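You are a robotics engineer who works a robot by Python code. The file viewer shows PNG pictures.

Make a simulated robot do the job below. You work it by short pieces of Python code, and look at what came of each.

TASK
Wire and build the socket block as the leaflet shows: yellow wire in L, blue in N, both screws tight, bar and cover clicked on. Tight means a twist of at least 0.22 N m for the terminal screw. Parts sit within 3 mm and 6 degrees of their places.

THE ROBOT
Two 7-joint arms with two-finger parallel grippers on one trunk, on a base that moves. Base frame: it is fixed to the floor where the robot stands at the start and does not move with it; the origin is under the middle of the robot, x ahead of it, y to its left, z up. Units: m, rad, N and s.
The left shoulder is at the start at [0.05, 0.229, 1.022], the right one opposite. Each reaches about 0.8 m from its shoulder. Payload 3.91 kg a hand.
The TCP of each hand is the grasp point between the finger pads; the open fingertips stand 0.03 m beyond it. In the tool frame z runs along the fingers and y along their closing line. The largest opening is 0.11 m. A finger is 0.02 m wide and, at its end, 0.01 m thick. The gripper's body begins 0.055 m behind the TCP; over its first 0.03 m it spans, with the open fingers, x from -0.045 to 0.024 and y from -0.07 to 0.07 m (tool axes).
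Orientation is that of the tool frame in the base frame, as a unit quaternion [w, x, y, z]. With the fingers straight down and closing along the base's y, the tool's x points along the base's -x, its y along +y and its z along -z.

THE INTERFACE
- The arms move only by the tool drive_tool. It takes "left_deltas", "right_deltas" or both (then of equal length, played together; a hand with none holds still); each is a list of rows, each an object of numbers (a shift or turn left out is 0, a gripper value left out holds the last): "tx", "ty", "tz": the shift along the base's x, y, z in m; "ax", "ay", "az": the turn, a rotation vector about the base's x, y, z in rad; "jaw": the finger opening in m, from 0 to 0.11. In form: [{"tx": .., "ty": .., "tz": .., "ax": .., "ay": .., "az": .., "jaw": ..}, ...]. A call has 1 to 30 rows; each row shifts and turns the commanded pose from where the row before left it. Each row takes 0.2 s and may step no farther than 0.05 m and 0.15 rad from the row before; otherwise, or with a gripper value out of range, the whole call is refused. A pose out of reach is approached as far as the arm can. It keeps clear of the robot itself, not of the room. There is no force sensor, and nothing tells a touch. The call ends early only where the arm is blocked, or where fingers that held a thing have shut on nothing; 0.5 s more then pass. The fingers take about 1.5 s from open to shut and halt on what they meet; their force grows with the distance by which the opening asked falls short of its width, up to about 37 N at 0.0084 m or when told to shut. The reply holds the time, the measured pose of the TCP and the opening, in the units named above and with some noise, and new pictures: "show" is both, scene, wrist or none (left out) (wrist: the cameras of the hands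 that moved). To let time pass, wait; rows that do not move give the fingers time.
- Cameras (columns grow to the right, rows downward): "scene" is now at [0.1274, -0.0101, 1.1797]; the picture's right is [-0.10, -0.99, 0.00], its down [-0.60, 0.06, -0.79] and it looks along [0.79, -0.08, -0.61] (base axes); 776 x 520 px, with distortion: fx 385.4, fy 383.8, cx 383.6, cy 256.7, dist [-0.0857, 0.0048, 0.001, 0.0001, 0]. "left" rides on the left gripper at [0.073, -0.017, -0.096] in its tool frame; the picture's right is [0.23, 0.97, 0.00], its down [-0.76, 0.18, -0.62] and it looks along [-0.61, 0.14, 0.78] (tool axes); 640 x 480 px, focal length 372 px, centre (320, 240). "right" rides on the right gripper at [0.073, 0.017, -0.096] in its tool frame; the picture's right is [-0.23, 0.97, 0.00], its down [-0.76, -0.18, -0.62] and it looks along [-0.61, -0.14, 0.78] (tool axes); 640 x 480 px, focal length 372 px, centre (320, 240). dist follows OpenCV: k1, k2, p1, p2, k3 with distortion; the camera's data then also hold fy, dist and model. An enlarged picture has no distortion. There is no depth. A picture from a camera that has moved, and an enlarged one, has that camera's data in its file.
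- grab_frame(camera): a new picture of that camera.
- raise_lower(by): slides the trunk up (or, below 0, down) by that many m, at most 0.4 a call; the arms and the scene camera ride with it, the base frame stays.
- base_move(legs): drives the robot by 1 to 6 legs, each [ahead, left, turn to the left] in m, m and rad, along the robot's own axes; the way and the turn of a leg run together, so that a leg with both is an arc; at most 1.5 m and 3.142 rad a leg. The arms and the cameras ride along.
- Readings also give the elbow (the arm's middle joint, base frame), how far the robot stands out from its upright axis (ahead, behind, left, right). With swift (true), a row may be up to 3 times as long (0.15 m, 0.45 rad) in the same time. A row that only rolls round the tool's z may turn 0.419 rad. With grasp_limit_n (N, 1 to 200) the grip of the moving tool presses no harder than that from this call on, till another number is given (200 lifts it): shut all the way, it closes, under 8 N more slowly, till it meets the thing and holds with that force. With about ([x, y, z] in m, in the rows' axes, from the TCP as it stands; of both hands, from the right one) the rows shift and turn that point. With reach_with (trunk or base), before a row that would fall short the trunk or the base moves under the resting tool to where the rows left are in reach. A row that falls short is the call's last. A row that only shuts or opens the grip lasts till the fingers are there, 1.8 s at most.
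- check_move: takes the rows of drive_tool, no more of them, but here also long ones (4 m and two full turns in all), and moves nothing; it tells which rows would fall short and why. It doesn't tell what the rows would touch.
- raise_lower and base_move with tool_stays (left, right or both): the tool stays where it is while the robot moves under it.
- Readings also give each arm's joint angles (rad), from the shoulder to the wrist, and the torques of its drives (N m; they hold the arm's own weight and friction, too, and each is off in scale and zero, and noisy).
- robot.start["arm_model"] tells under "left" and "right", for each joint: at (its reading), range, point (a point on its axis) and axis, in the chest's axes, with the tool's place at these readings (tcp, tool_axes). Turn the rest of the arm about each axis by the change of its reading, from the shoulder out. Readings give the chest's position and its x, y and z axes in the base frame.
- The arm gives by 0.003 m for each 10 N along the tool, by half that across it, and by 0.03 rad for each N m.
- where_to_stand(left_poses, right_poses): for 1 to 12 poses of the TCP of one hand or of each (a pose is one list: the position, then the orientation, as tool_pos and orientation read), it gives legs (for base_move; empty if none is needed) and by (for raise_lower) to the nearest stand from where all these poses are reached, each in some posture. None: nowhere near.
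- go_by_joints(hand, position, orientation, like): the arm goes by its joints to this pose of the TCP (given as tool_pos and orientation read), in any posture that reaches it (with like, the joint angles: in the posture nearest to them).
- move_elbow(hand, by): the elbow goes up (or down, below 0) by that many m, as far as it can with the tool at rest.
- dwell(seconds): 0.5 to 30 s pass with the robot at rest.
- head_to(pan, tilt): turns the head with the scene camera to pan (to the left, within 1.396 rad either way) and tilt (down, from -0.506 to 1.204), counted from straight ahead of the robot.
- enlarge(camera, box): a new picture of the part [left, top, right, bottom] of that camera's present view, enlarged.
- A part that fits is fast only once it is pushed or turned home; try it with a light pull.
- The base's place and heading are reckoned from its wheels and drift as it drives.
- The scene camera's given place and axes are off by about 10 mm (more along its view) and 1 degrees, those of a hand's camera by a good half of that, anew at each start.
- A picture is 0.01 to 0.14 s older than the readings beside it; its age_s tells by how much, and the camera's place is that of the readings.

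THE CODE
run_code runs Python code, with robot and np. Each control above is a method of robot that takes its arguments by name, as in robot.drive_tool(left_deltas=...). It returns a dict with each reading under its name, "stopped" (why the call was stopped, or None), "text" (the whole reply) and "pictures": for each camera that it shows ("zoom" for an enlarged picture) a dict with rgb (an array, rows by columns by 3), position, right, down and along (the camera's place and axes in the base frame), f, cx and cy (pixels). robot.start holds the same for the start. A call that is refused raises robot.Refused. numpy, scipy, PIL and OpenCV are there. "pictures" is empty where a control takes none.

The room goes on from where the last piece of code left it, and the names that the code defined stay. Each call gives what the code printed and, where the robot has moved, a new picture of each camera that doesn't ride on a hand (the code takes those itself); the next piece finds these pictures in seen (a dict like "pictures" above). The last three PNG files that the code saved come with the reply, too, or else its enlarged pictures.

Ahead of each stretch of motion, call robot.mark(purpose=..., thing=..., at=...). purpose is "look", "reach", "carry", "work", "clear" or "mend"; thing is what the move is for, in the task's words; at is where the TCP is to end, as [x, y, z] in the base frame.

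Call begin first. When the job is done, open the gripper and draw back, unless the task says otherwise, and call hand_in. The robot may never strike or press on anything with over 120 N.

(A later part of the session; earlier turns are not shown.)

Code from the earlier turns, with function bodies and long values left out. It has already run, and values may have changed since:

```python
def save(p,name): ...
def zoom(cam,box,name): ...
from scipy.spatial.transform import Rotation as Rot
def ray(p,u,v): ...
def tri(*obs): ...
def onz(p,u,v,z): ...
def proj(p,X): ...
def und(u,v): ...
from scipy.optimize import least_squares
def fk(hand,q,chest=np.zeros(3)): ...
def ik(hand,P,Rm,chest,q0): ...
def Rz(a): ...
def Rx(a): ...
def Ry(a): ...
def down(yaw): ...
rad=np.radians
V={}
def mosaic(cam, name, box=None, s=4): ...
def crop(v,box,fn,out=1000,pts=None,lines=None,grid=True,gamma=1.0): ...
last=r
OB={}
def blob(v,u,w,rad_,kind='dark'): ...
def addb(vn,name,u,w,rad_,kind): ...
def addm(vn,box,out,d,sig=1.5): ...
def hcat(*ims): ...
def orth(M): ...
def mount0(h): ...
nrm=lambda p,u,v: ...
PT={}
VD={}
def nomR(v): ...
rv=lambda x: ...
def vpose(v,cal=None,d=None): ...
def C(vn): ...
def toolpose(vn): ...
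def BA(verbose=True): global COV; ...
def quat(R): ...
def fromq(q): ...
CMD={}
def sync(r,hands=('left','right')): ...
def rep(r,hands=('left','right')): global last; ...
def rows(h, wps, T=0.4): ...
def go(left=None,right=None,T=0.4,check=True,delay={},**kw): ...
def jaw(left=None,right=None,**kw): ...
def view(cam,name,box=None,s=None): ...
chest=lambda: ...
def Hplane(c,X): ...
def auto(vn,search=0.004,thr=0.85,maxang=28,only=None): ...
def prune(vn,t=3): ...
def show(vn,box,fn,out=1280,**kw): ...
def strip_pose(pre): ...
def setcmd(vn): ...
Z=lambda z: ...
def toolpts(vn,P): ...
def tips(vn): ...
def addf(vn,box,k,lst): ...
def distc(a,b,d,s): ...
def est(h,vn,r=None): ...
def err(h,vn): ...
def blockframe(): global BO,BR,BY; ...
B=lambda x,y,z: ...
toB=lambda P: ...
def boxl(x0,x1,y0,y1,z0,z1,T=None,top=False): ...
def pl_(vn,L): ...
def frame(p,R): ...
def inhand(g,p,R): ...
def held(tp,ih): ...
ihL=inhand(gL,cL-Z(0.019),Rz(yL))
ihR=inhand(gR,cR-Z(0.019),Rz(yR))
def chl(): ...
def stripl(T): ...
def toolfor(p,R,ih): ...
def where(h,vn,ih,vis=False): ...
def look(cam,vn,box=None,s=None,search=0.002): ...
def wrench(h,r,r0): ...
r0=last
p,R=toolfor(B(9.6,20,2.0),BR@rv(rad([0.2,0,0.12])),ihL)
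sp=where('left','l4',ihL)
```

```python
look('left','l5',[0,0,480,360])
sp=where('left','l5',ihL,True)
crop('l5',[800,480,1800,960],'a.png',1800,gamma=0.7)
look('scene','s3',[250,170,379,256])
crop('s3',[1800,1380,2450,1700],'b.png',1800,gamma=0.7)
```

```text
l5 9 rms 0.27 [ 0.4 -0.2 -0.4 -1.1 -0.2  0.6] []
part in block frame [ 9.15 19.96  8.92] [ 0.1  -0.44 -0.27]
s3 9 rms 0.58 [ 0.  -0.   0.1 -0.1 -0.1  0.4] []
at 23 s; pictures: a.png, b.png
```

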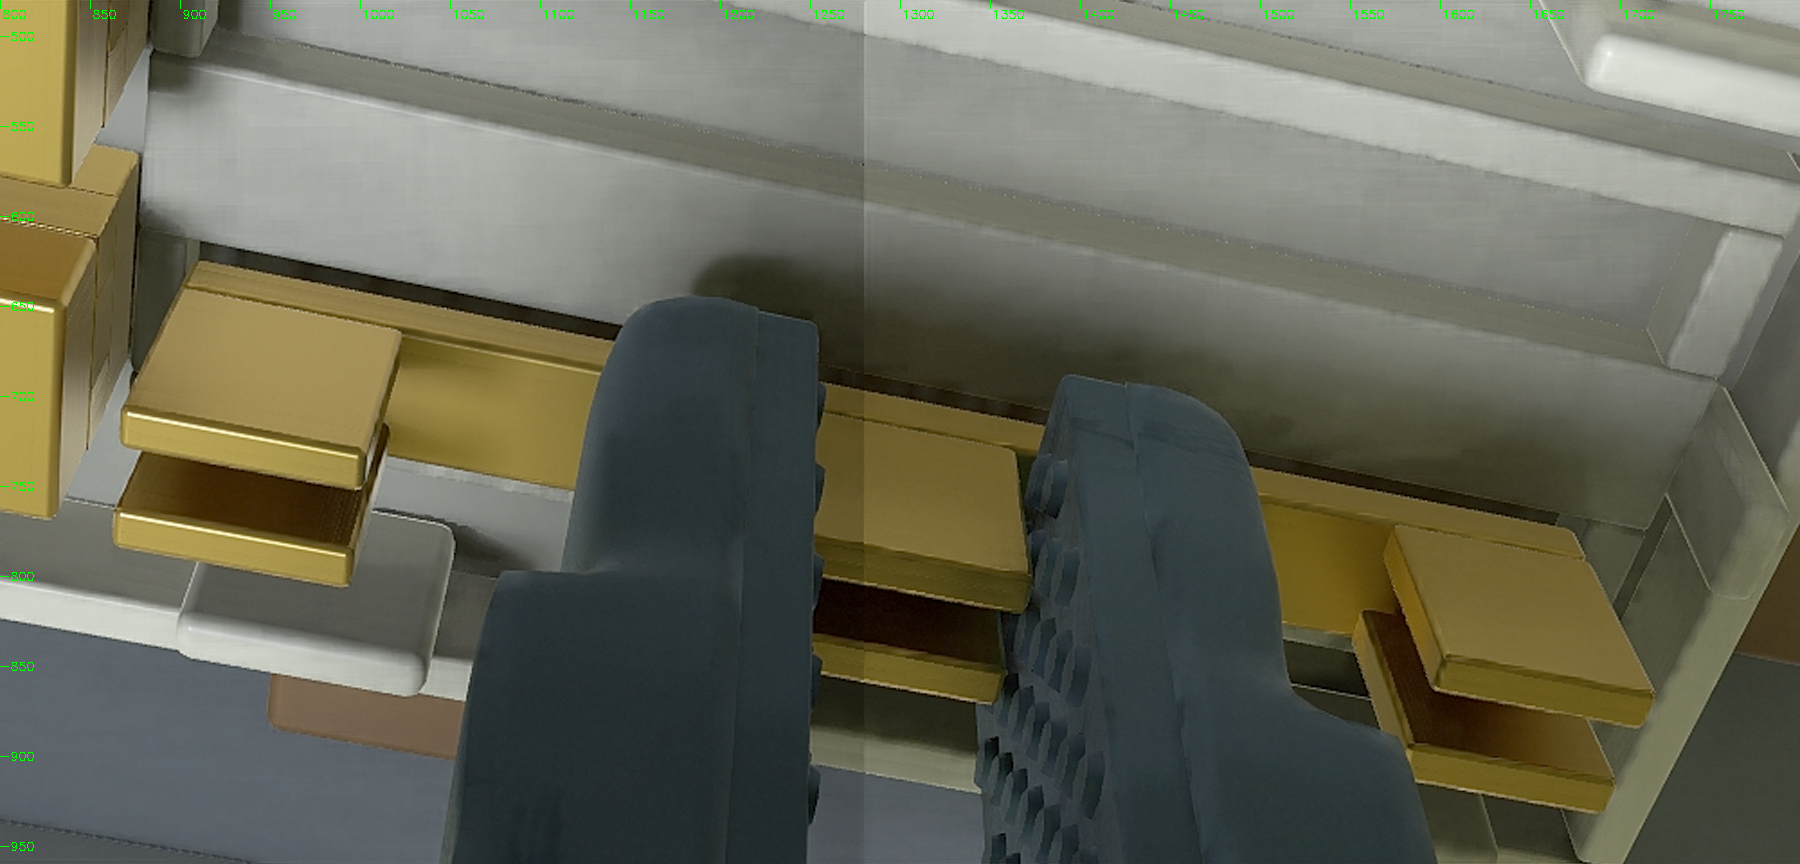

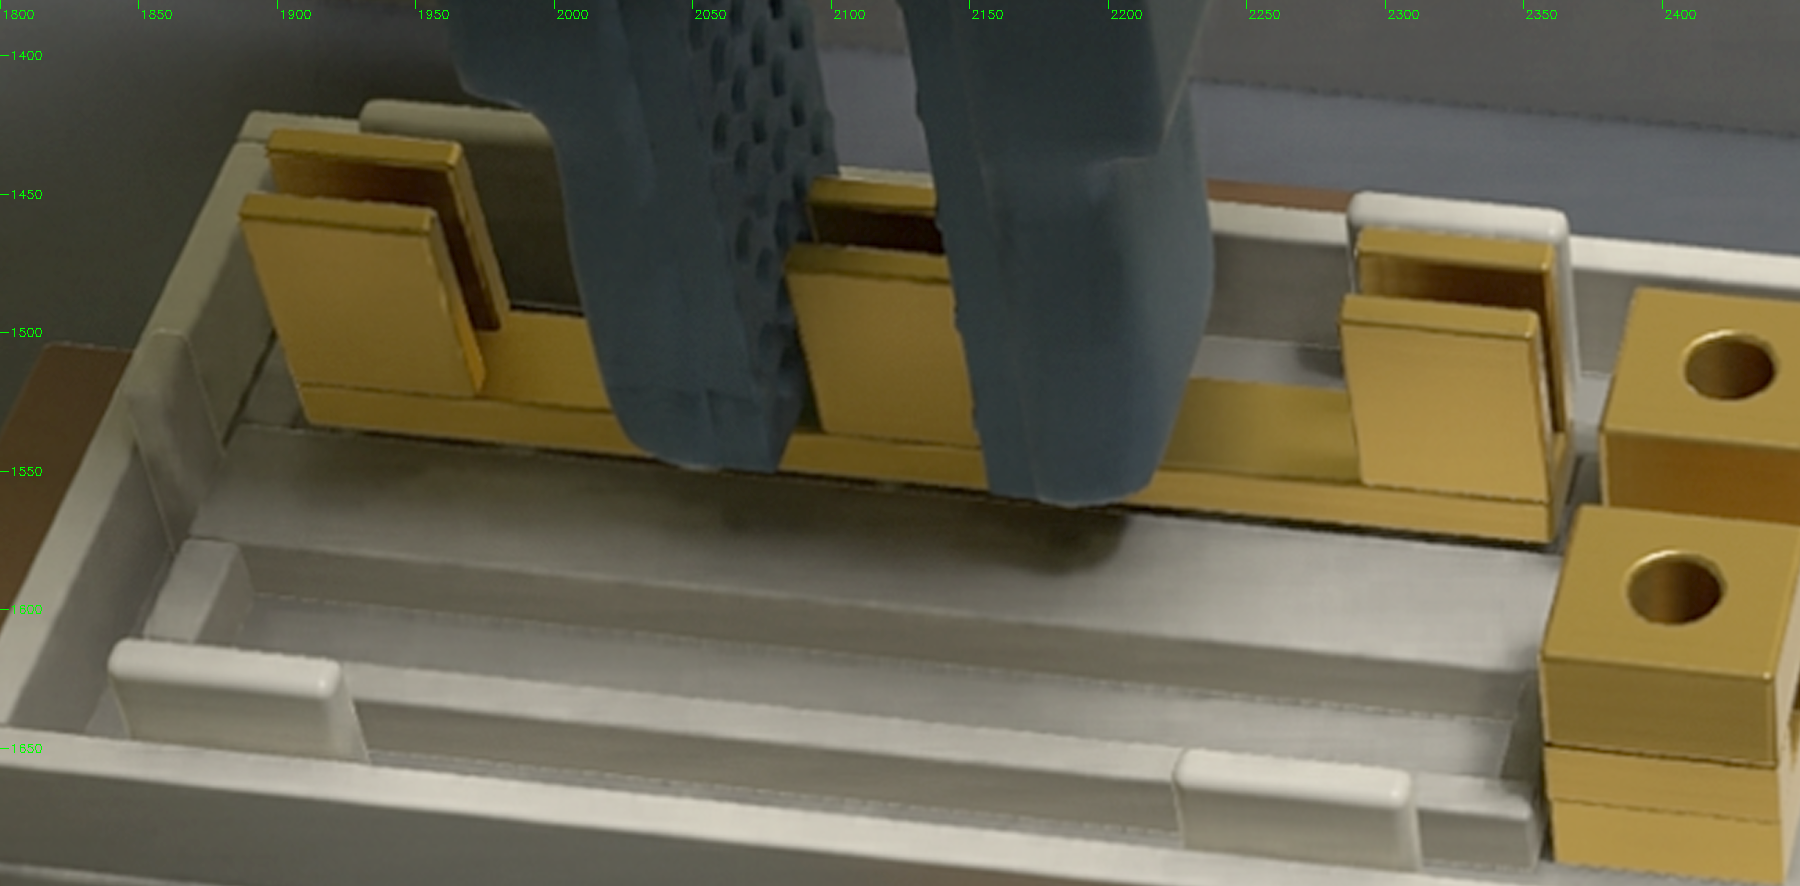

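```python
L=chl()+stripl(frame(*sp))[:4]
save(np.concatenate([hcat(crop('l5',[860,380,1060,680],None,750,gamma=0.7),crop('l5',[860,380,1060,680],None,750,gamma=0.7,lines=pl_('l5',L)),crop('l5',[1560,420,1860,720],None,750,gamma=0.6))]),'a.png')
save(hcat(crop('s3',[2270,1530,2390,1690],None,900,gamma=0.7),crop('s3',[1850,1490,1970,1650],None,900,gamma=0.6)),'b.png')
for vn in('s1','s2','s3','l3','l4','l5'):
    print(vn,{n:(np.array(o[:2])-proj(C(vn),PT[n])).round(1).tolist() for n,o in OB[vn].items() if n[:2] not in('SL','SR','ba')})
c=C('l5')
for n,(u,w) in dict(stripR=(198,261),stripL=(1572,526),wallR=(189,238),wallL=(1578,515),Lfar_l=(1668,368),Lnear_l=(1729,226),Lfar_r=(204,57)).items(): print(n,toB(onz(c,800+u/1.8,480+w/1.8,BO[2]+0.009)))
```

```text
s1 {'hL': [-0.2, 0.0], 'hN': [-0.1, 0.2], 'c1f': [0.0, 0.1], 'c1n': [0.0, 0.1], 'c2f': [0.1, -0.0], 'c2n': [0.2, -0.1], 'c3f': [0.2, -0.0], 'c3n': [0.2, -0.1], 'red': [0.0, 0.1], 'N': [0.1, 0.1], 'Bfl': [-0.0, 0.4], 'Bfr': [-0.2, -0.0], 'Bnr': [0.8, 0.2], 'Bnl': [0.0, 0.3], 'Bnlb': [-0.6, -1.1], 'pinN': [-0.8, -1.8], 'pinL': [0.3, -0.4], 'chNfl': [-0.3, -0.6], 'chLfl': [-0.5, -1.0], 'tLnr': [-0.1, 1.1], 'tLfr': [0.1, -0.2], 'tNnr': [0.6, -0.2], 'matNL': [-0.1, 1.0], 'scL': [-0.6, -0.4], 'Hnl': [0.0, -0.9], 'Hnr': [-0.4, -0.2], 'sdtip': [-0.0, -0.4]}
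s2 {'hL': [-0.1, 0.2], 'hN': [-0.1, 0.0], 'c2n': [-0.2, 0.1], 'c3n': [0.1, 0.2], 'N': [0.1, 0.2], 'Bfr': [-0.2, -0.2], 'Bnl': [-0.2, 0.0], 'pinN': [-0.6, -1.8], 'pinL': [0.6, -0.4], 'chNfl': [0.7, 0.1], 'chLfl': [0.0, -0.7], 'tLnr': [-0.1, 0.7], 'tLfr': [0.0, 0.2], 'tNnr': [0.6, -0.1], 'sdtip': [-0.1, -0.2]}
s3 {'hL': [-0.1, -0.1], 'hN': [-0.0, -0.0], 'Bfl': [-0.8, -0.0], 'Bnl': [-0.7, 0.4], 'Bnlb': [-0.8, -1.0], 'chLfl': [2.9, 0.4], 'tLnr': [-0.2, 1.2], 'tLfr': [-0.3, -0.3], 'tNnr': [0.5, -0.3]}
l3 {'hL': [-0.2, 0.1], 'hN': [0.0, 0.3], 'c2n': [-0.1, 0.0], 'c3f': [0.1, -0.0], 'c3n': [-0.0, 0.0], 'N': [-0.1, 0.1], 'Bfr': [-0.4, 0.2], 'Bnr': [0.5, 0.1], 'Bnl': [-0.5, 1.1], 'pinN': [0.9, -1.5], 'pinL': [0.5, -0.7], 'chLfl': [0.2, -0.5]}
l4 {'hL': [-0.1, 0.0], 'hN': [-0.0, 0.2], 'N': [-0.1, 0.4], 'Bfl': [-0.2, 0.5], 'Bfr': [-0.3, 0.1], 'Bnr': [0.6, -0.1], 'pinN': [0.4, -1.6], 'pinL': [0.8, -0.5], 'chLfl': [0.4, -0.6]}
l5 {'hL': [-0.2, 0.5], 'hN': [-0.2, 0.1], 'N': [0.1, -0.0], 'Bfl': [0.1, 0.6], 'Bfr': [-0.1, -0.0], 'Bnr': [0.4, -0.2], 'pinN': [-0.1, -1.7], 'pinL': [0.2, -0.8], 'chLfl': [0.8, -0.3]}
stripR [  6.56 -19.85   9.  ]
stripL [ 5.99 59.73  9.  ]
wallR [  5.29 -20.42   9.  ]
wallL [ 5.22 59.79  9.  ]
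Lfar_l [-4.89 61.04  9.  ]
Lnear_l [-13.64  60.79   9.  ]
Lfar_r [ -5.1  -20.34   9.  ]
at 23 s; pictures: a.png, b.png
```

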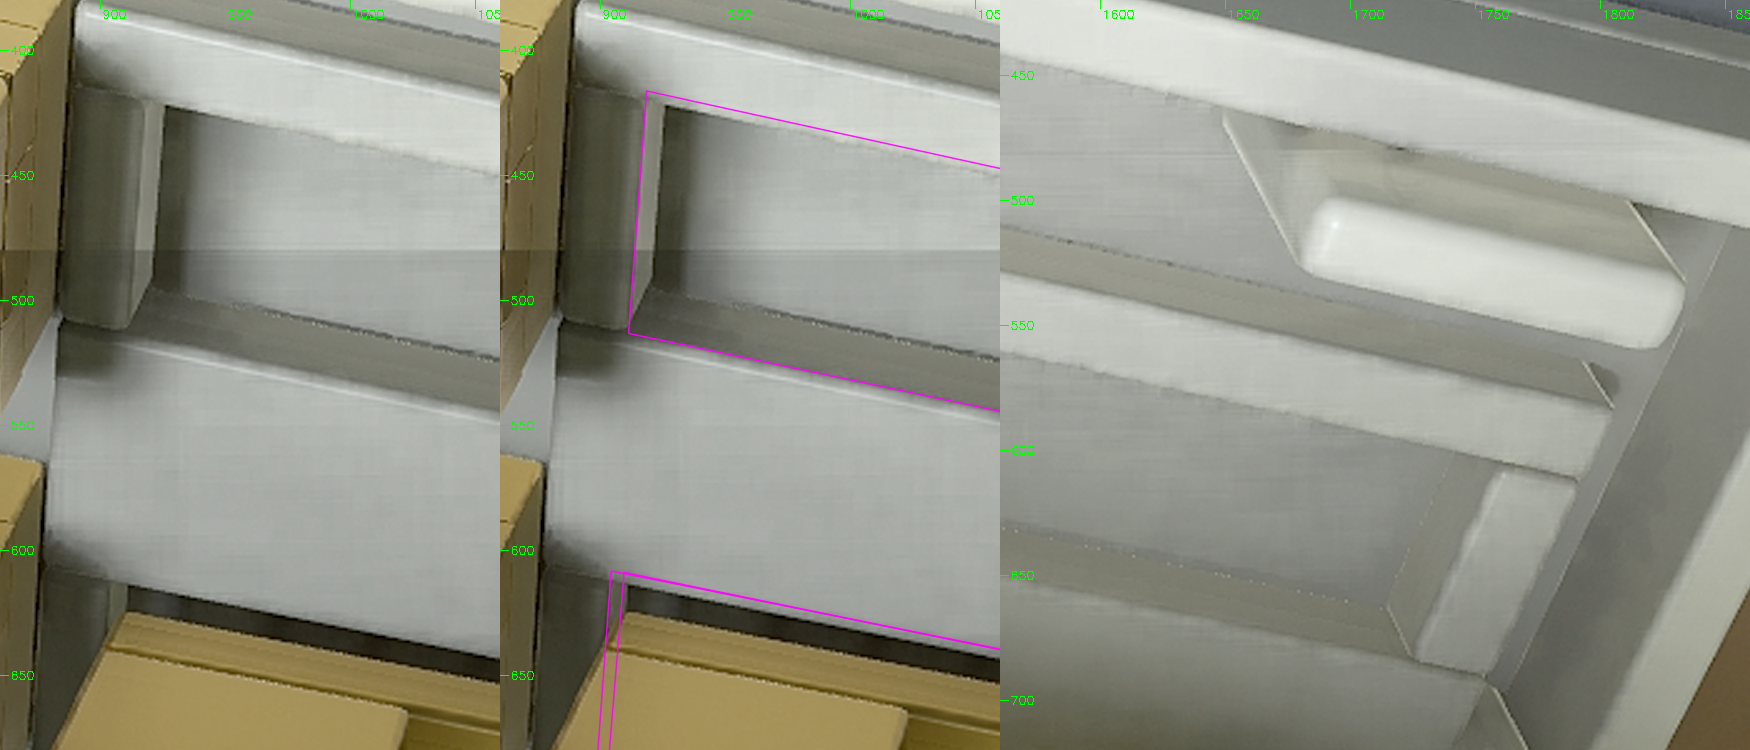

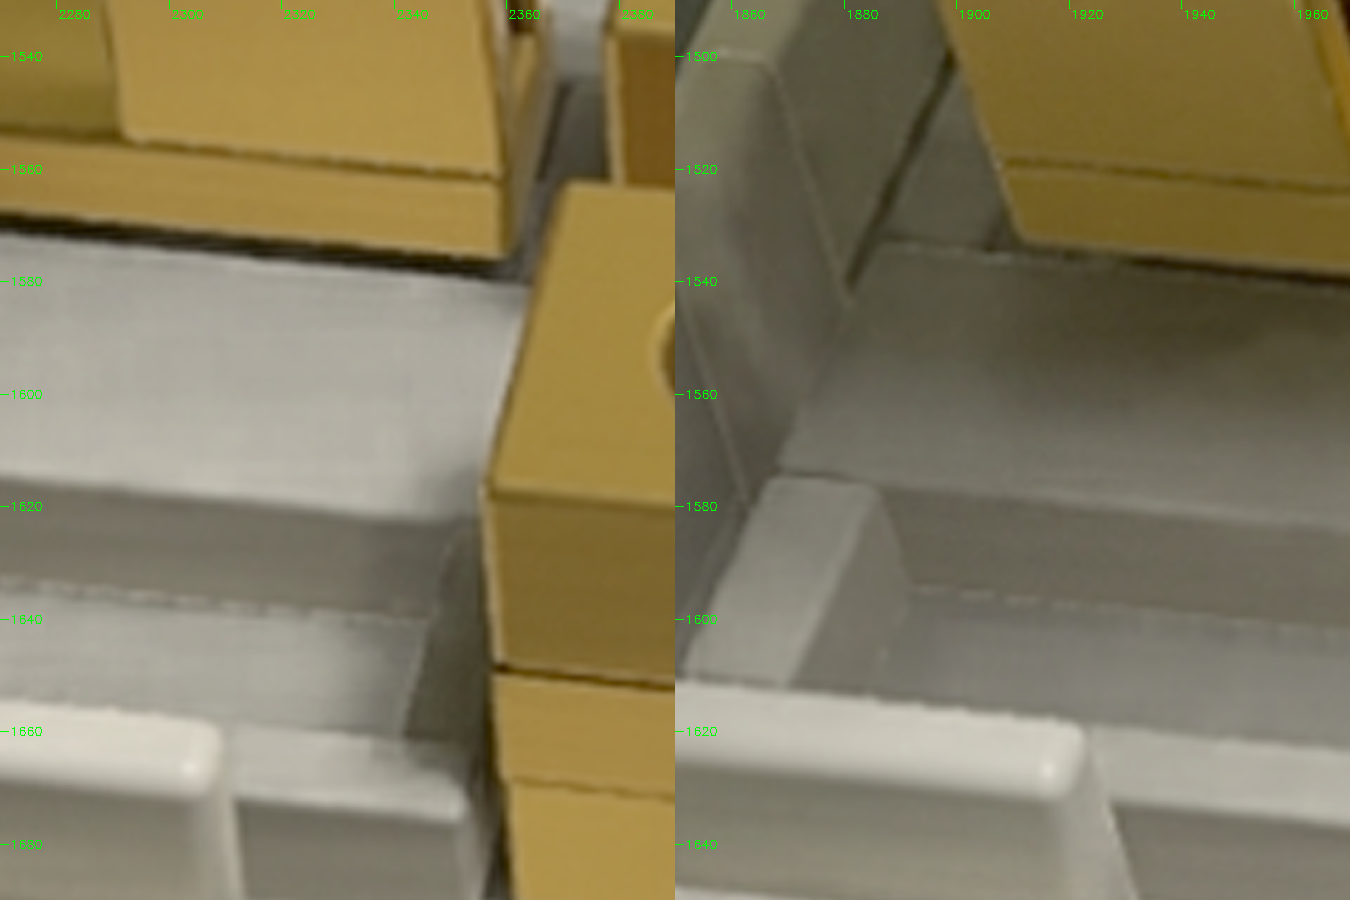

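```python
def fitpose(p0,R0,obs,sp_=0.003,sr=0.1):
    # obs: (view,box,k,{model point mm:(u,v)})
    def f(x):
        o=[x[:3]/sp_,x[3:]/sr]
        for vn,bx,k,d in obs:
            P=np.array(list(d.keys()))/1000@(rv(x[3:])@R0).T+p0+x[:3]
            o.append((proj(C(vn),P)-(np.array(list(d.values()))/k+bx[:2])).ravel()/1.5)
        return np.concatenate(o)
    s=least_squares(f,np.zeros(6),x_scale=[1e-3]*3+[1e-2]*3);print('res',s.fun[6:].round(1))
    p,R=p0+s.x[:3],rv(s.x[3:])@R0;print('fit in block frame',toB(p),np.degrees(Rot.from_matrix(BR.T@R).as_rotvec()).round(2));return p,R
sp2=fitpose(*sp,[('l5',[800,480],1.8,{(-3.9,-39.9,0.1):(198,261),(-3.9,39.9,0.1):(1572,526),(-4,-40,18.3):(122,403),(-1.7,-40,18.3):(120,443),(4,-40,18.3):(112,545),(4,-28,18.3):(351,587),(-4,-28,18.3):(368,449),(-4,40,18.3):(1657,690),(-1.7,40,18.3):(1644,727),(4,40,18.3):(1603,813),(-4,28,18.3):(1441,653)}),
 ('s3',[1800,1380],1800/650,{(-3.9,-39.9,0.1):(1549,541),(-3.9,39.9,0.1):(309,421),(-4,40,18.3):(240,214),(4,40,18.3):(273,128),(4,-40,18.3):(1556,243),(-4,-40,18.3):(1535,334),(-4,-28,18.3):(1340,318),(4,28,18.3):(461,143)})])
ihL2=inhand(toolpose('l5'),*sp2);print(ihL[0],ihL2[0])
```

```text
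res [-1.6 -0.7  1.3  1.   0.   0.2 -0.3  0.9  0.2  0.3  0.2  0.7  0.4  0.3  0.6  0.4 -0.7  0.  -0.1  0.3  1.  -0.8  1.2  0.2 -0.2  0.1 -0.5  1.3  0.9 -0.5  0.4
  0.3 -0.3  1.7 -0.9  1.1  1.2  0.1]
fit in block frame [ 9.95 19.9   9.61] [ 0.06 -3.67  0.29]
[-0.0004  0.      0.0377] [-0.0012 -0.      0.037 ]
at 23 s; pictures: none, as the robot has not moved
```

```python
def rel(h,steps,T=0.2,**kw):
    # steps: (dx,dy,dz mm in block frame, rotvec deg or None, speed)
    p,R,_=CMD[h];w=[]
    for d,a,s in steps:
        p=p+BR@np.array(d)/1000
        if a is not None: R=rv(BR@rad(a))@R
        w.append((p,R,None,s))
    return go(**{h:w},T=T,check=False,**kw)
rel('left',[((0,0,5.3),None,0.025),((-1.3,0,0),(0,0,-0.45),0.003)])
sp=where('left','l5',ihL2);print(wrench('left',last,r0))
z=zoom('left',[200,100,450,250],'a.png')
```

```text
t 24.3 left [0.7186, 0.1127, 0.8346] rot [-2.9 -0.   0.2] gap 0.0116 q [1.892, 0.63, -1.676, 1.948, -1.3, 1.564, -1.89] tau [11.27, -0.96, 4.83, -1.42, -0.07, 0.0, 0.15] el [0.62 0.4  1.02]
part in block frame [ 8.04 18.84  5.81] [ 0.45 -3.18  0.18]
[-2.8   2.48 -1.37 -0.53 -0.49 -0.08]
at 24 s; pictures: scene, a.png
```

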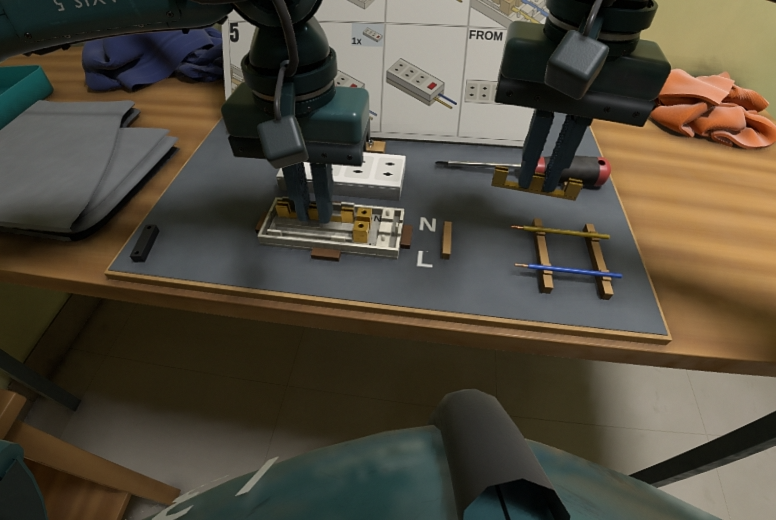

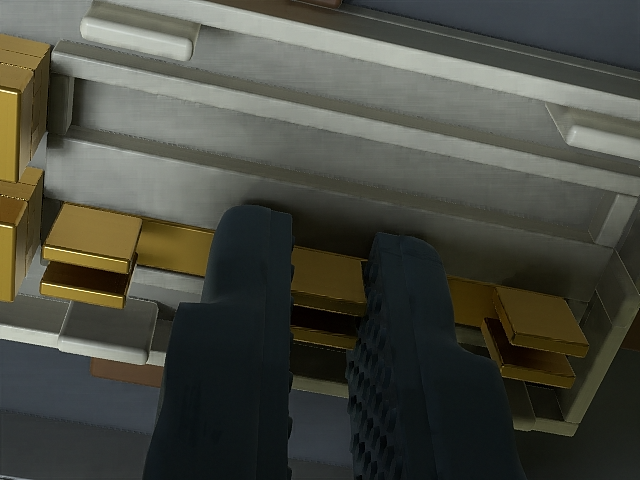

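```python
robot.mark(purpose='work',thing='contact strip',at=B(9.5,20,41).tolist())
rel('left',[((0.5,0.2,-5.5),None,0.015)])
sp=where('left','l5',ihL2);print(wrench('left',last,r0))
look('scene','s4',[250,150,490,236])
crop('s4',[1800,1380,2450,1700],'b.png',1500,gamma=0.7,lines=pl_('s4',stripl(frame(B(9.5,20,4),BR))[4:]))
```

```text
t 25.0 left [0.718, 0.114, 0.8331] rot [-2.9 -0.   0.2] gap 0.0116 q [1.888, 0.632, -1.676, 1.948, -1.304, 1.562, -1.894] tau [7.8, -0.54, 2.89, -1.19, -0.57, -0.42, 0.04] el [0.62 0.4  1.03]
part in block frame [ 9.81 20.2   3.29] [ 0.36 -3.2   0.06]
[-4.16  0.81  8.24  0.06 -0.16  0.03]
s4 14 rms 0.56 [-0.  -0.   0.1  0.9  0.2 -0.5] []
at 25 s; pictures: scene, b.png
```

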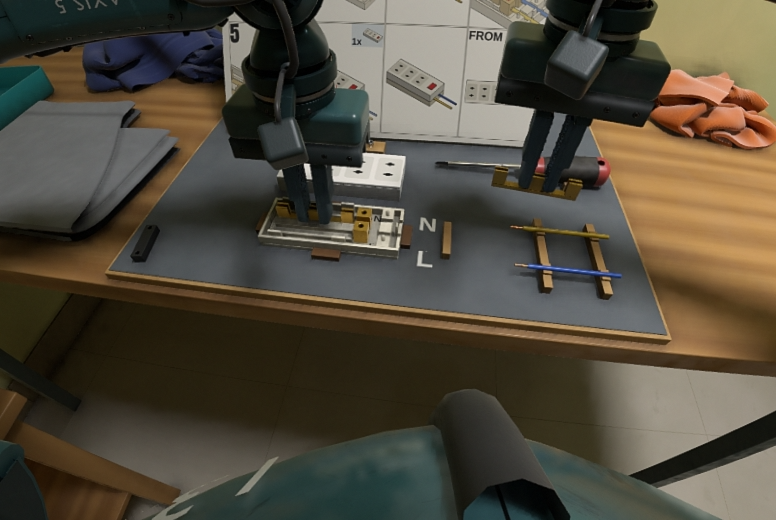

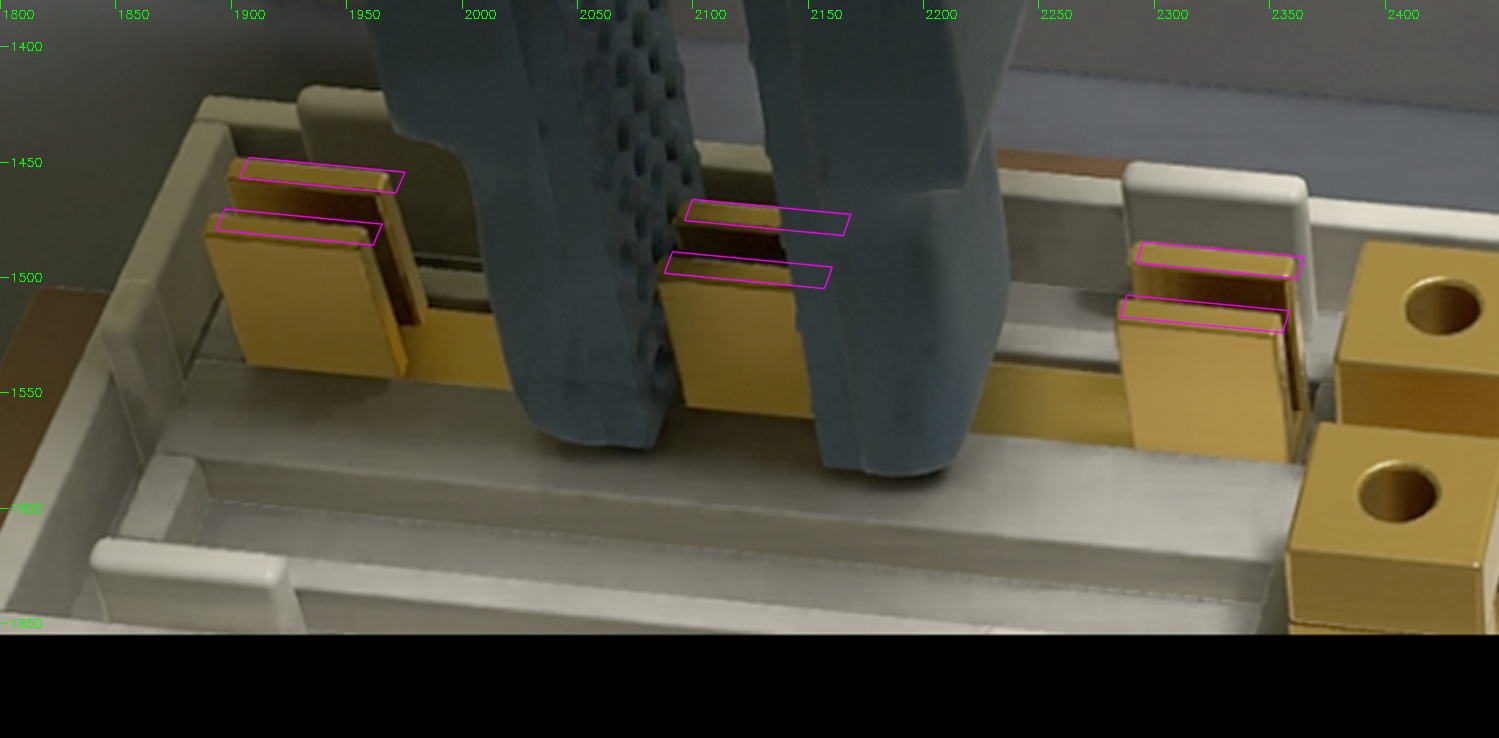

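```python
robot.mark(purpose='clear',thing='contact strip',at=[0.71,0.28,0.90])
def release(h,up,j):
    r=robot.drive_tool(**{h+'_deltas':[{'tz':up},{'jaw':j}]});CMD[h][0]=CMD[h][0]+Z(up);CMD[h][2]=j;rep(r,[h])
release('left',0.002,0.019)
setc=est('right','r2');CMD['right'][0],CMD['right'][1]=setc
p,R=toolfor(B(-9.4,20,26),BR,ihR)
robot.mark(purpose='carry',thing='second contact strip',at=B(-9.4,20,44).tolist())
go(left=[(CMD['left'][0]+Z(0.04),None,None,0.1),([0.71,0.28,0.90],None,None,0.18)],right=[(p+Z(0.012),R,None,0.14),(p,None,None,0.04)],delay={'right':3})
look('right','r3',[160,0,640,360])
look('scene','s5',[250,150,490,322])
sp=where('right','r3',ihR,True)
def chl(): return boxl(-13.7,-5.1,-20.3,60.3,0,9,top=True)+boxl(5.25,13.85,-20.3,60.3,0,9,top=True)+boxl(-29,29,-70,70,0,14,top=True)
L=chl()+stripl(frame(*sp))
show('r3',[640,300,2040,1000],'a.png',1750,lines=pl_('r3',L))
show('s5',[1760,1300,2700,1850],'b.png',1700,lines=pl_('s5',L))
```

```text
t 25.7 left [0.7195, 0.1144, 0.8321] rot [-2.9 -0.   0.2] gap 0.0189 q [1.887, 0.632, -1.676, 1.948, -1.306, 1.562, -1.894] tau [9.87, -1.66, 4.78, -1.34, 0.04, -0.45, 0.15] el [0.62 0.4  1.02]
t 29.0 left [0.7089, 0.2817, 0.8971] rot [-3.   0.1  0.3] gap 0.0193 q [2.002, 1.094, -1.599, 1.965, -1.248, 1.824, -2.285] tau [8.81, -2.58, 4.81, -1.47, -0.04, -0.04, 0.08] el [0.52 0.5  1.01]
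t 29.0 right [0.7006, 0.1171, 0.8578] rot [-3.  -0.1  0.3] gap 0.0117 q [1.944, -0.084, -1.635, 1.426, -1.192, 1.527, -1.6] tau [11.26, 2.17, 7.14, -3.38, -0.06, -0.03, 0.05] el [ 0.66 -0.18  1.05]
r3 11 rms 0.45 [-0.6  1.  -0.3  0.9  0.5 -0.2] []
s5 18 rms 0.67 [-0.7  1.1  0.4 -0.2  0.1 -2.6] []
part in block frame [-9.49 22.35 26.95] [0.15 0.16 0.22]
at 29 s; pictures: scene, a.png, b.png
```

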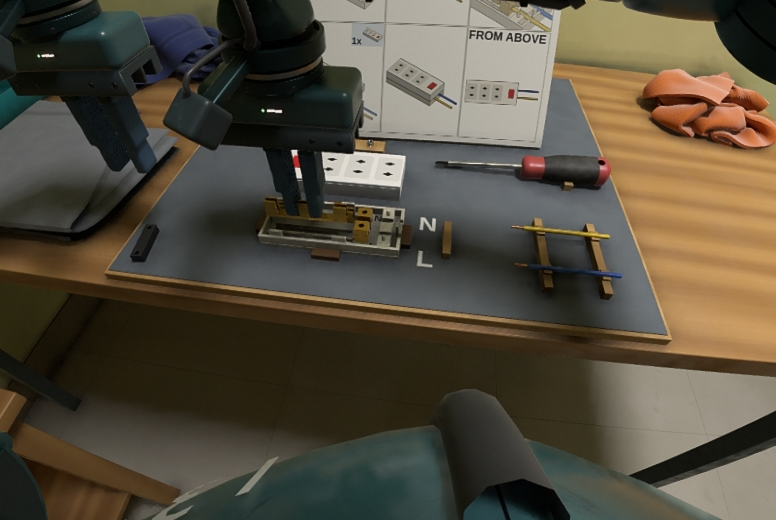

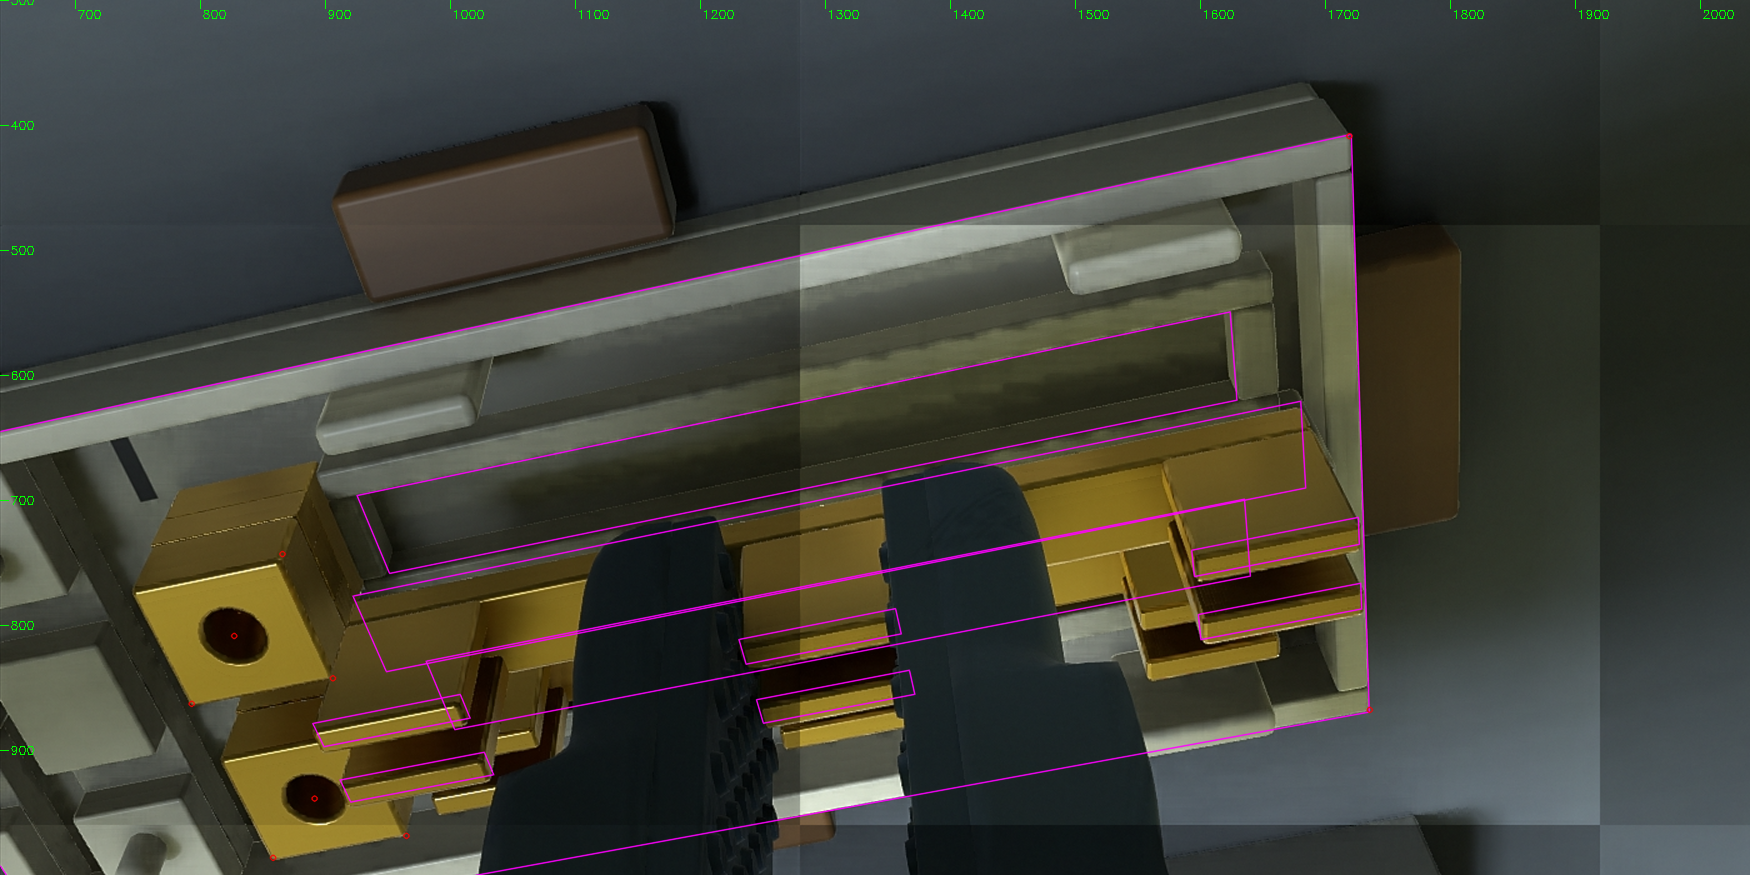

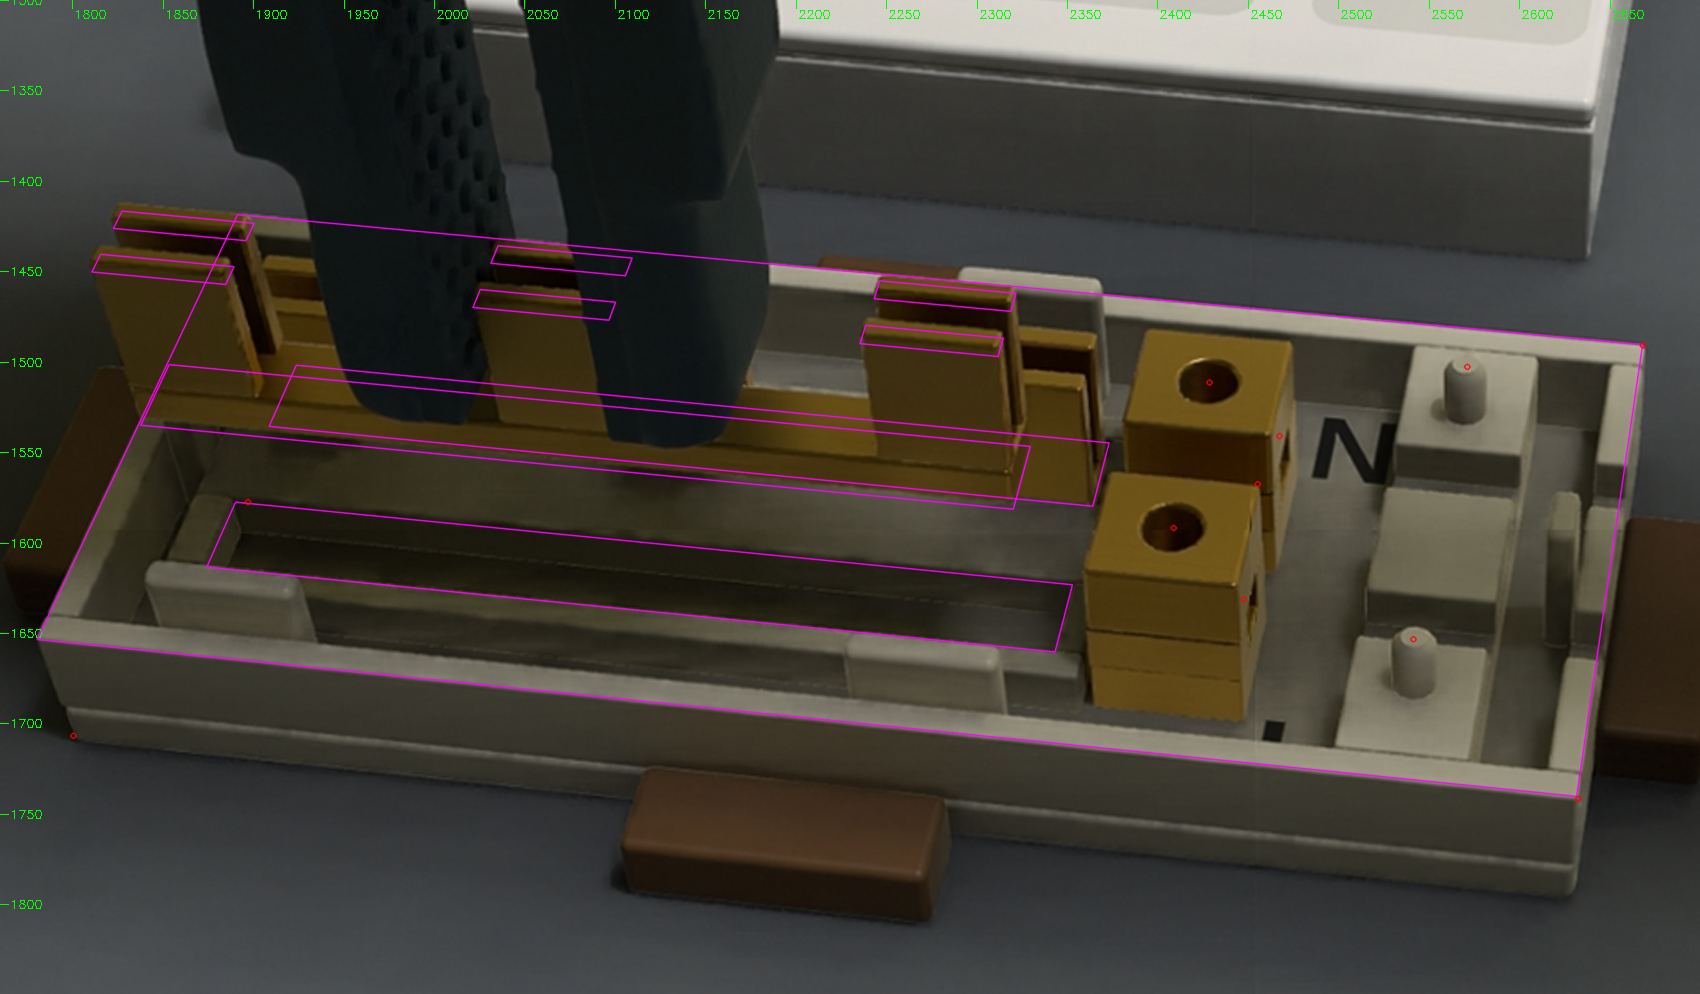

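```python
sp2=fitpose(*sp,[('r3',[640,300],1.25,{(-3.9,-39.9,0.1):(355,601),(-3.9,39.9,0.1):(1299,407),(-4,-40,18.3):(314,728),(4,-40,18.3):(351,806),(4,-28,18.3):(492,780),(-4,40,18.3):(1357,523),(4,40,18.3):(1363,613),(4,28,18.3):(1206,644)}),
 ('s5',[1760,1300],1.8085,{(4,40,18.3):(119,203),(-4,40,18.3):(91,263),(4,-40,18.3):(1017,287),(-4,-40,18.3):(998,350),(-3.9,-39.9,0.1):(1013,503)})],sp_=np.array([.001,.001,.0002]),sr=0.005)
ihR=inhand(toolpose('r3'),*sp2);setcmd('r3')
p,R=toolfor(B(-9.4,20.5,11),BR,ihR)
go(right=[(p+Z(0.011),R,None,0.025),(p,None,None,0.02)],T=0.2)
sp=where('right','r3',ihR)
look('right','r4',[160,60,480,300])
sp=where('right','r4',ihR,True)
show('r4',[760,440,1860,980],'a.png',1760,lines=pl_('r4',chl()[:4]+stripl(frame(*sp))),gamma=0.7)
```

```text
res [-0.2  0.6  1.2  0.5 -0.3  0.1  0.2  0.3  1.3 -0.4  1.3 -0.3 -0.1  0.4 -2.2  0.3  1.2  1.4  0.4  1.6 -0.2  0.8  0.2  0.8 -0.2 -0.1]
fit in block frame [-9.26 22.35 27.33] [0.18 0.27 0.23]
r3 tool [0.7009 0.1167 0.8577] [-2.82 -0.21  0.36] minus cmd [0.1 2.2 1.1] [0.16 0.15 0.22]
t 30.3 right [0.6993, 0.1125, 0.8415] rot [-3.2 -0.4  0.3] gap 0.0117 q [1.92, -0.072, -1.658, 1.464, -1.215, 1.496, -1.574] tau [11.34, 2.4, 7.26, -2.99, -0.1, -0.09, 0.04] el [ 0.66 -0.18  1.05]
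part in block frame [-10.86  18.58   9.99] [ 0.1   0.27 -0.27]
r4 10 rms 0.60 [-0.6  1.2 -0.3  1.2  0.2 -0.1] []
part in block frame [-10.87  18.64  10.2 ] [ 0.08  0.29 -0.28]
at 30 s; pictures: scene, a.png
```

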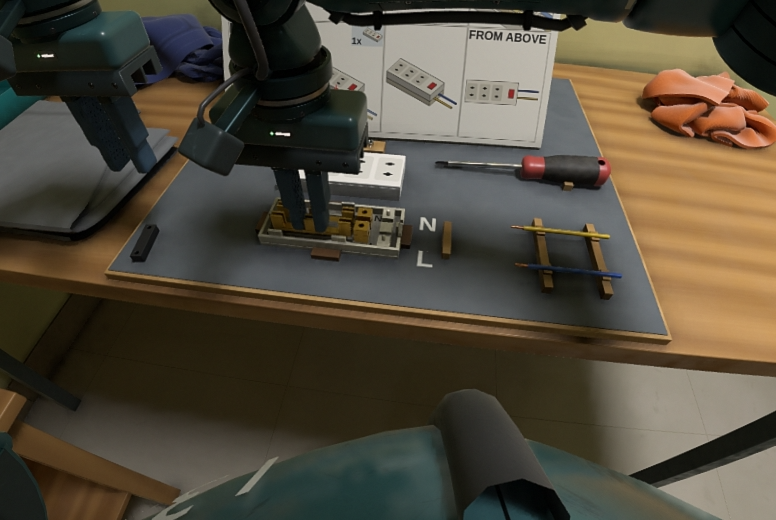

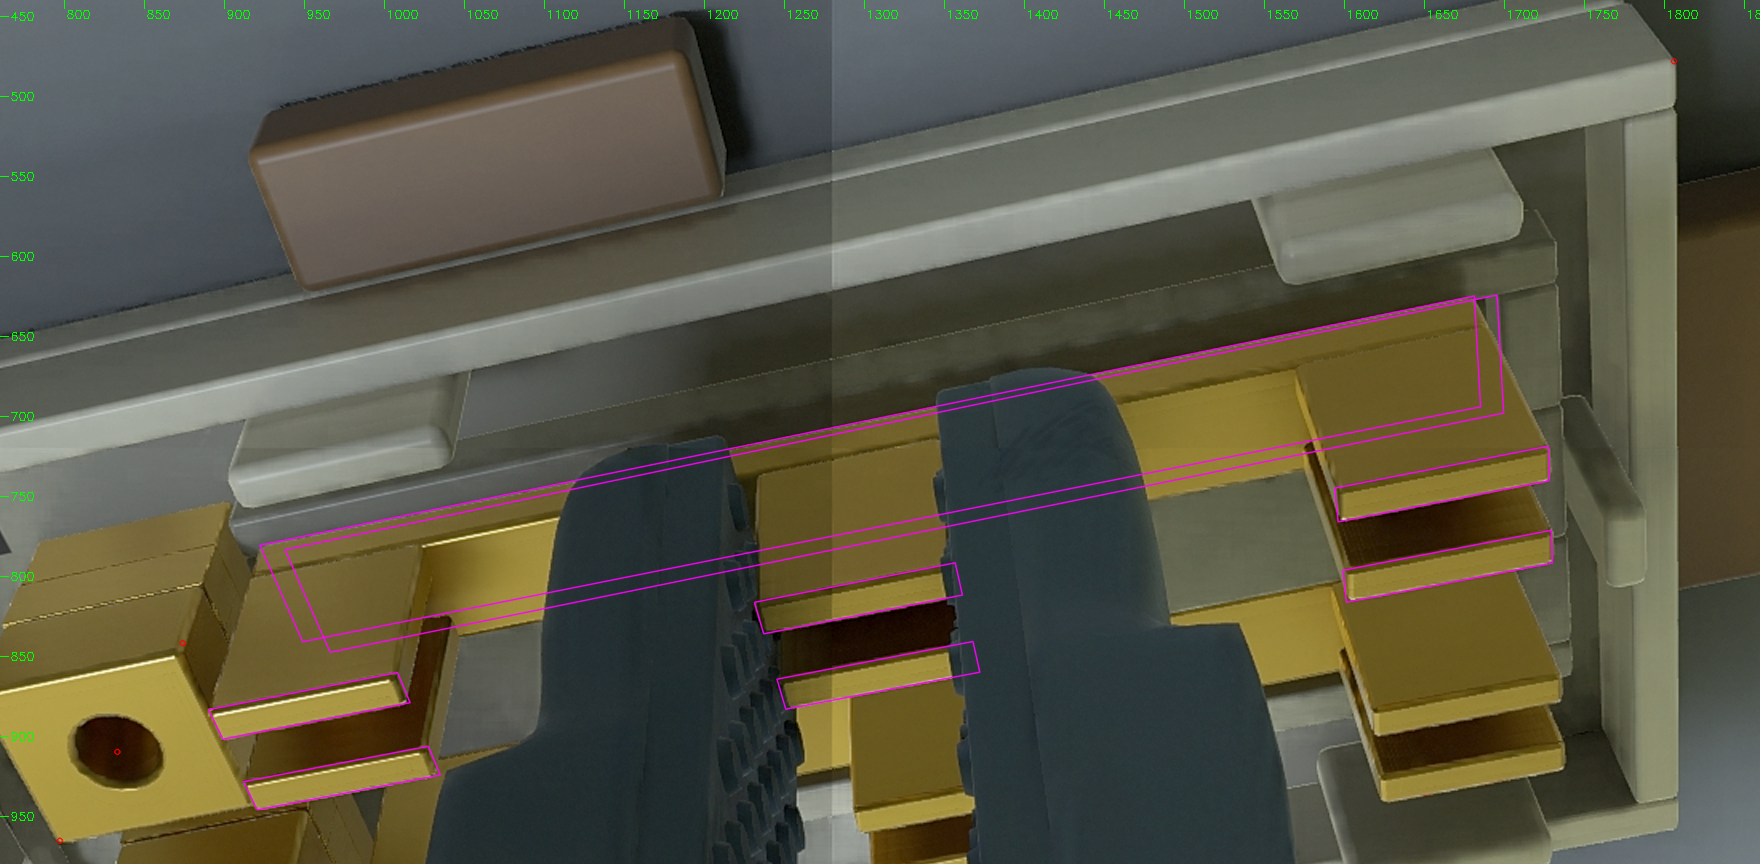

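```python
r0=last
rel('right',[((1.3,1.3,-0.3),(0,0,0.2),0.005)])
sp=where('right','r4',ihR);print(wrench('right',last,r0))
```

```text
t 31.0 right [0.7008, 0.112, 0.841] rot [-3.2 -0.4  0.3] gap 0.0117 q [1.918, -0.072, -1.658, 1.459, -1.216, 1.496, -1.578] tau [11.67, 1.81, 7.28, -2.83, -0.02, -0.05, 0.05] el [ 0.66 -0.19  1.05]
part in block frame [-9.43 18.93 10.08] [ 0.17  0.32 -0.32]
[ 0.54 -1.3  -0.4   0.28  0.02  0.01]
at 31 s; pictures: scene
```

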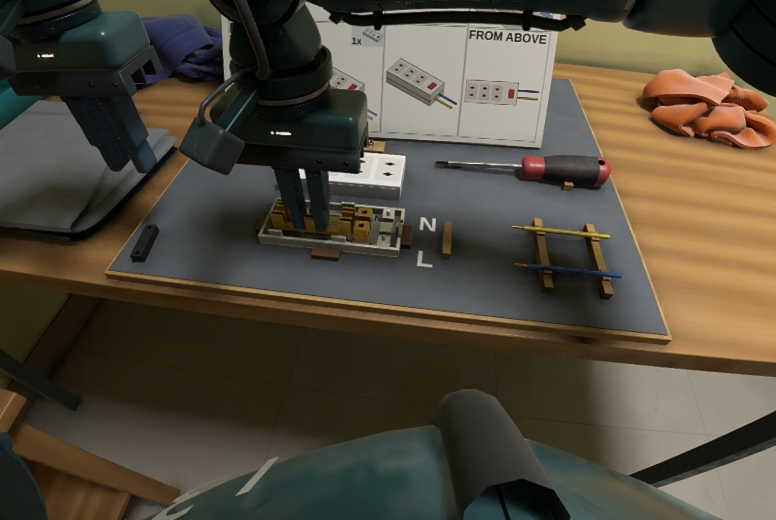

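```python
rel('right',[((0,1.0,0),(0,0,0.15),0.01)],T=0.05)
sp=where('right','r4',ihR)
```

```text
t 31.4 right [0.6995, 0.1149, 0.8408] rot [-2.9 -0.1 -0.2] gap 0.0117 q [1.92, -0.082, -1.66, 1.449, -1.215, 1.504, -1.587] tau [11.92, 2.29, 7.1, -3.06, -0.05, 0.0, 0.05] el [ 0.66 -0.18  1.04]
part in block frame [-9.61 19.82 10.04] [-0.39  0.21  0.16]
at 31 s; pictures: scene
```

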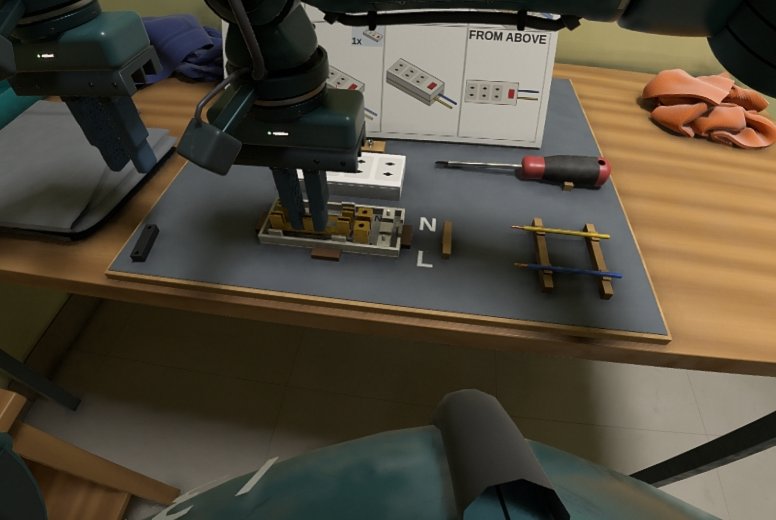

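```python
rel('right',[((0.15,0.1,-2.8),None,0.008)])
sp=where('right','r4',ihR);print(wrench('right',last,r0))
z=zoom('right',[200,120,460,240],'a.png')
```

```text
t 32.2 right [0.6997, 0.1146, 0.8405] rot [-2.8 -0.3 -0.1] gap 0.0117 q [1.918, -0.08, -1.66, 1.45, -1.216, 1.501, -1.587] tau [9.84, 2.55, 5.77, -3.24, -0.39, -0.21, 0.03] el [ 0.66 -0.18  1.04]
part in block frame [-9.46 19.72  9.61] [-0.2   0.27  0.11]
[-2.51 -0.45  4.58 -0.01 -0.18 -0.01]
at 32 s; pictures: scene, a.png
```

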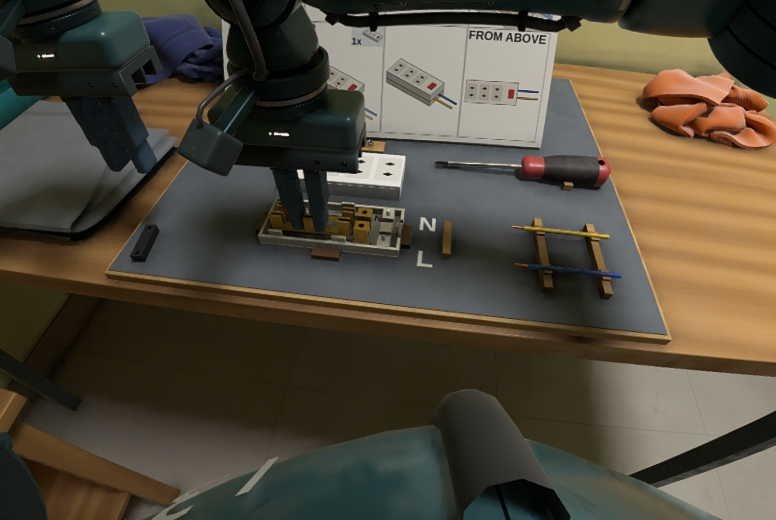

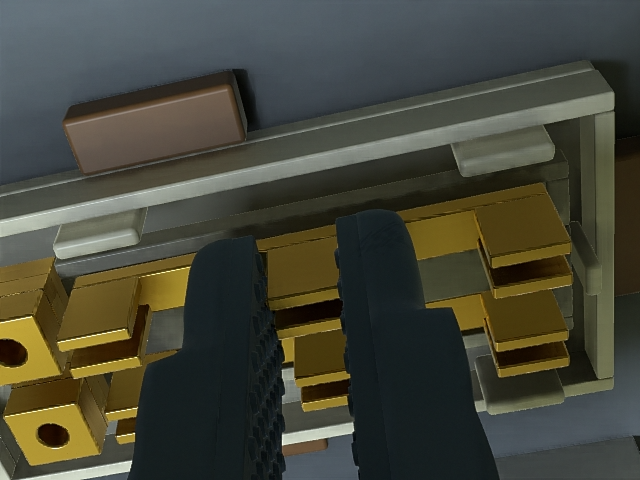

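```python
def zs(cam,cs,w=80,g=0.7):
    ims=[]
    for u,v_ in cs:
        h=w*0.75 if cam!='scene' else w*0.67
        z=robot.enlarge(camera=cam,box=[int(u-w/2),int(v_-h/2),int(u+w/2),int(v_+h/2)])['pictures']['zoom'];ims.append((255*(z['rgb']/255.)**g).astype(np.uint8))
    return hcat(*ims)
save(zs('right',[(245,192),(412,156)],48),'a.png')
save(zs('scene',[(282,225),(346,232)],40),'b.png')
```

```text
at 32 s; pictures: a.png, b.png
```

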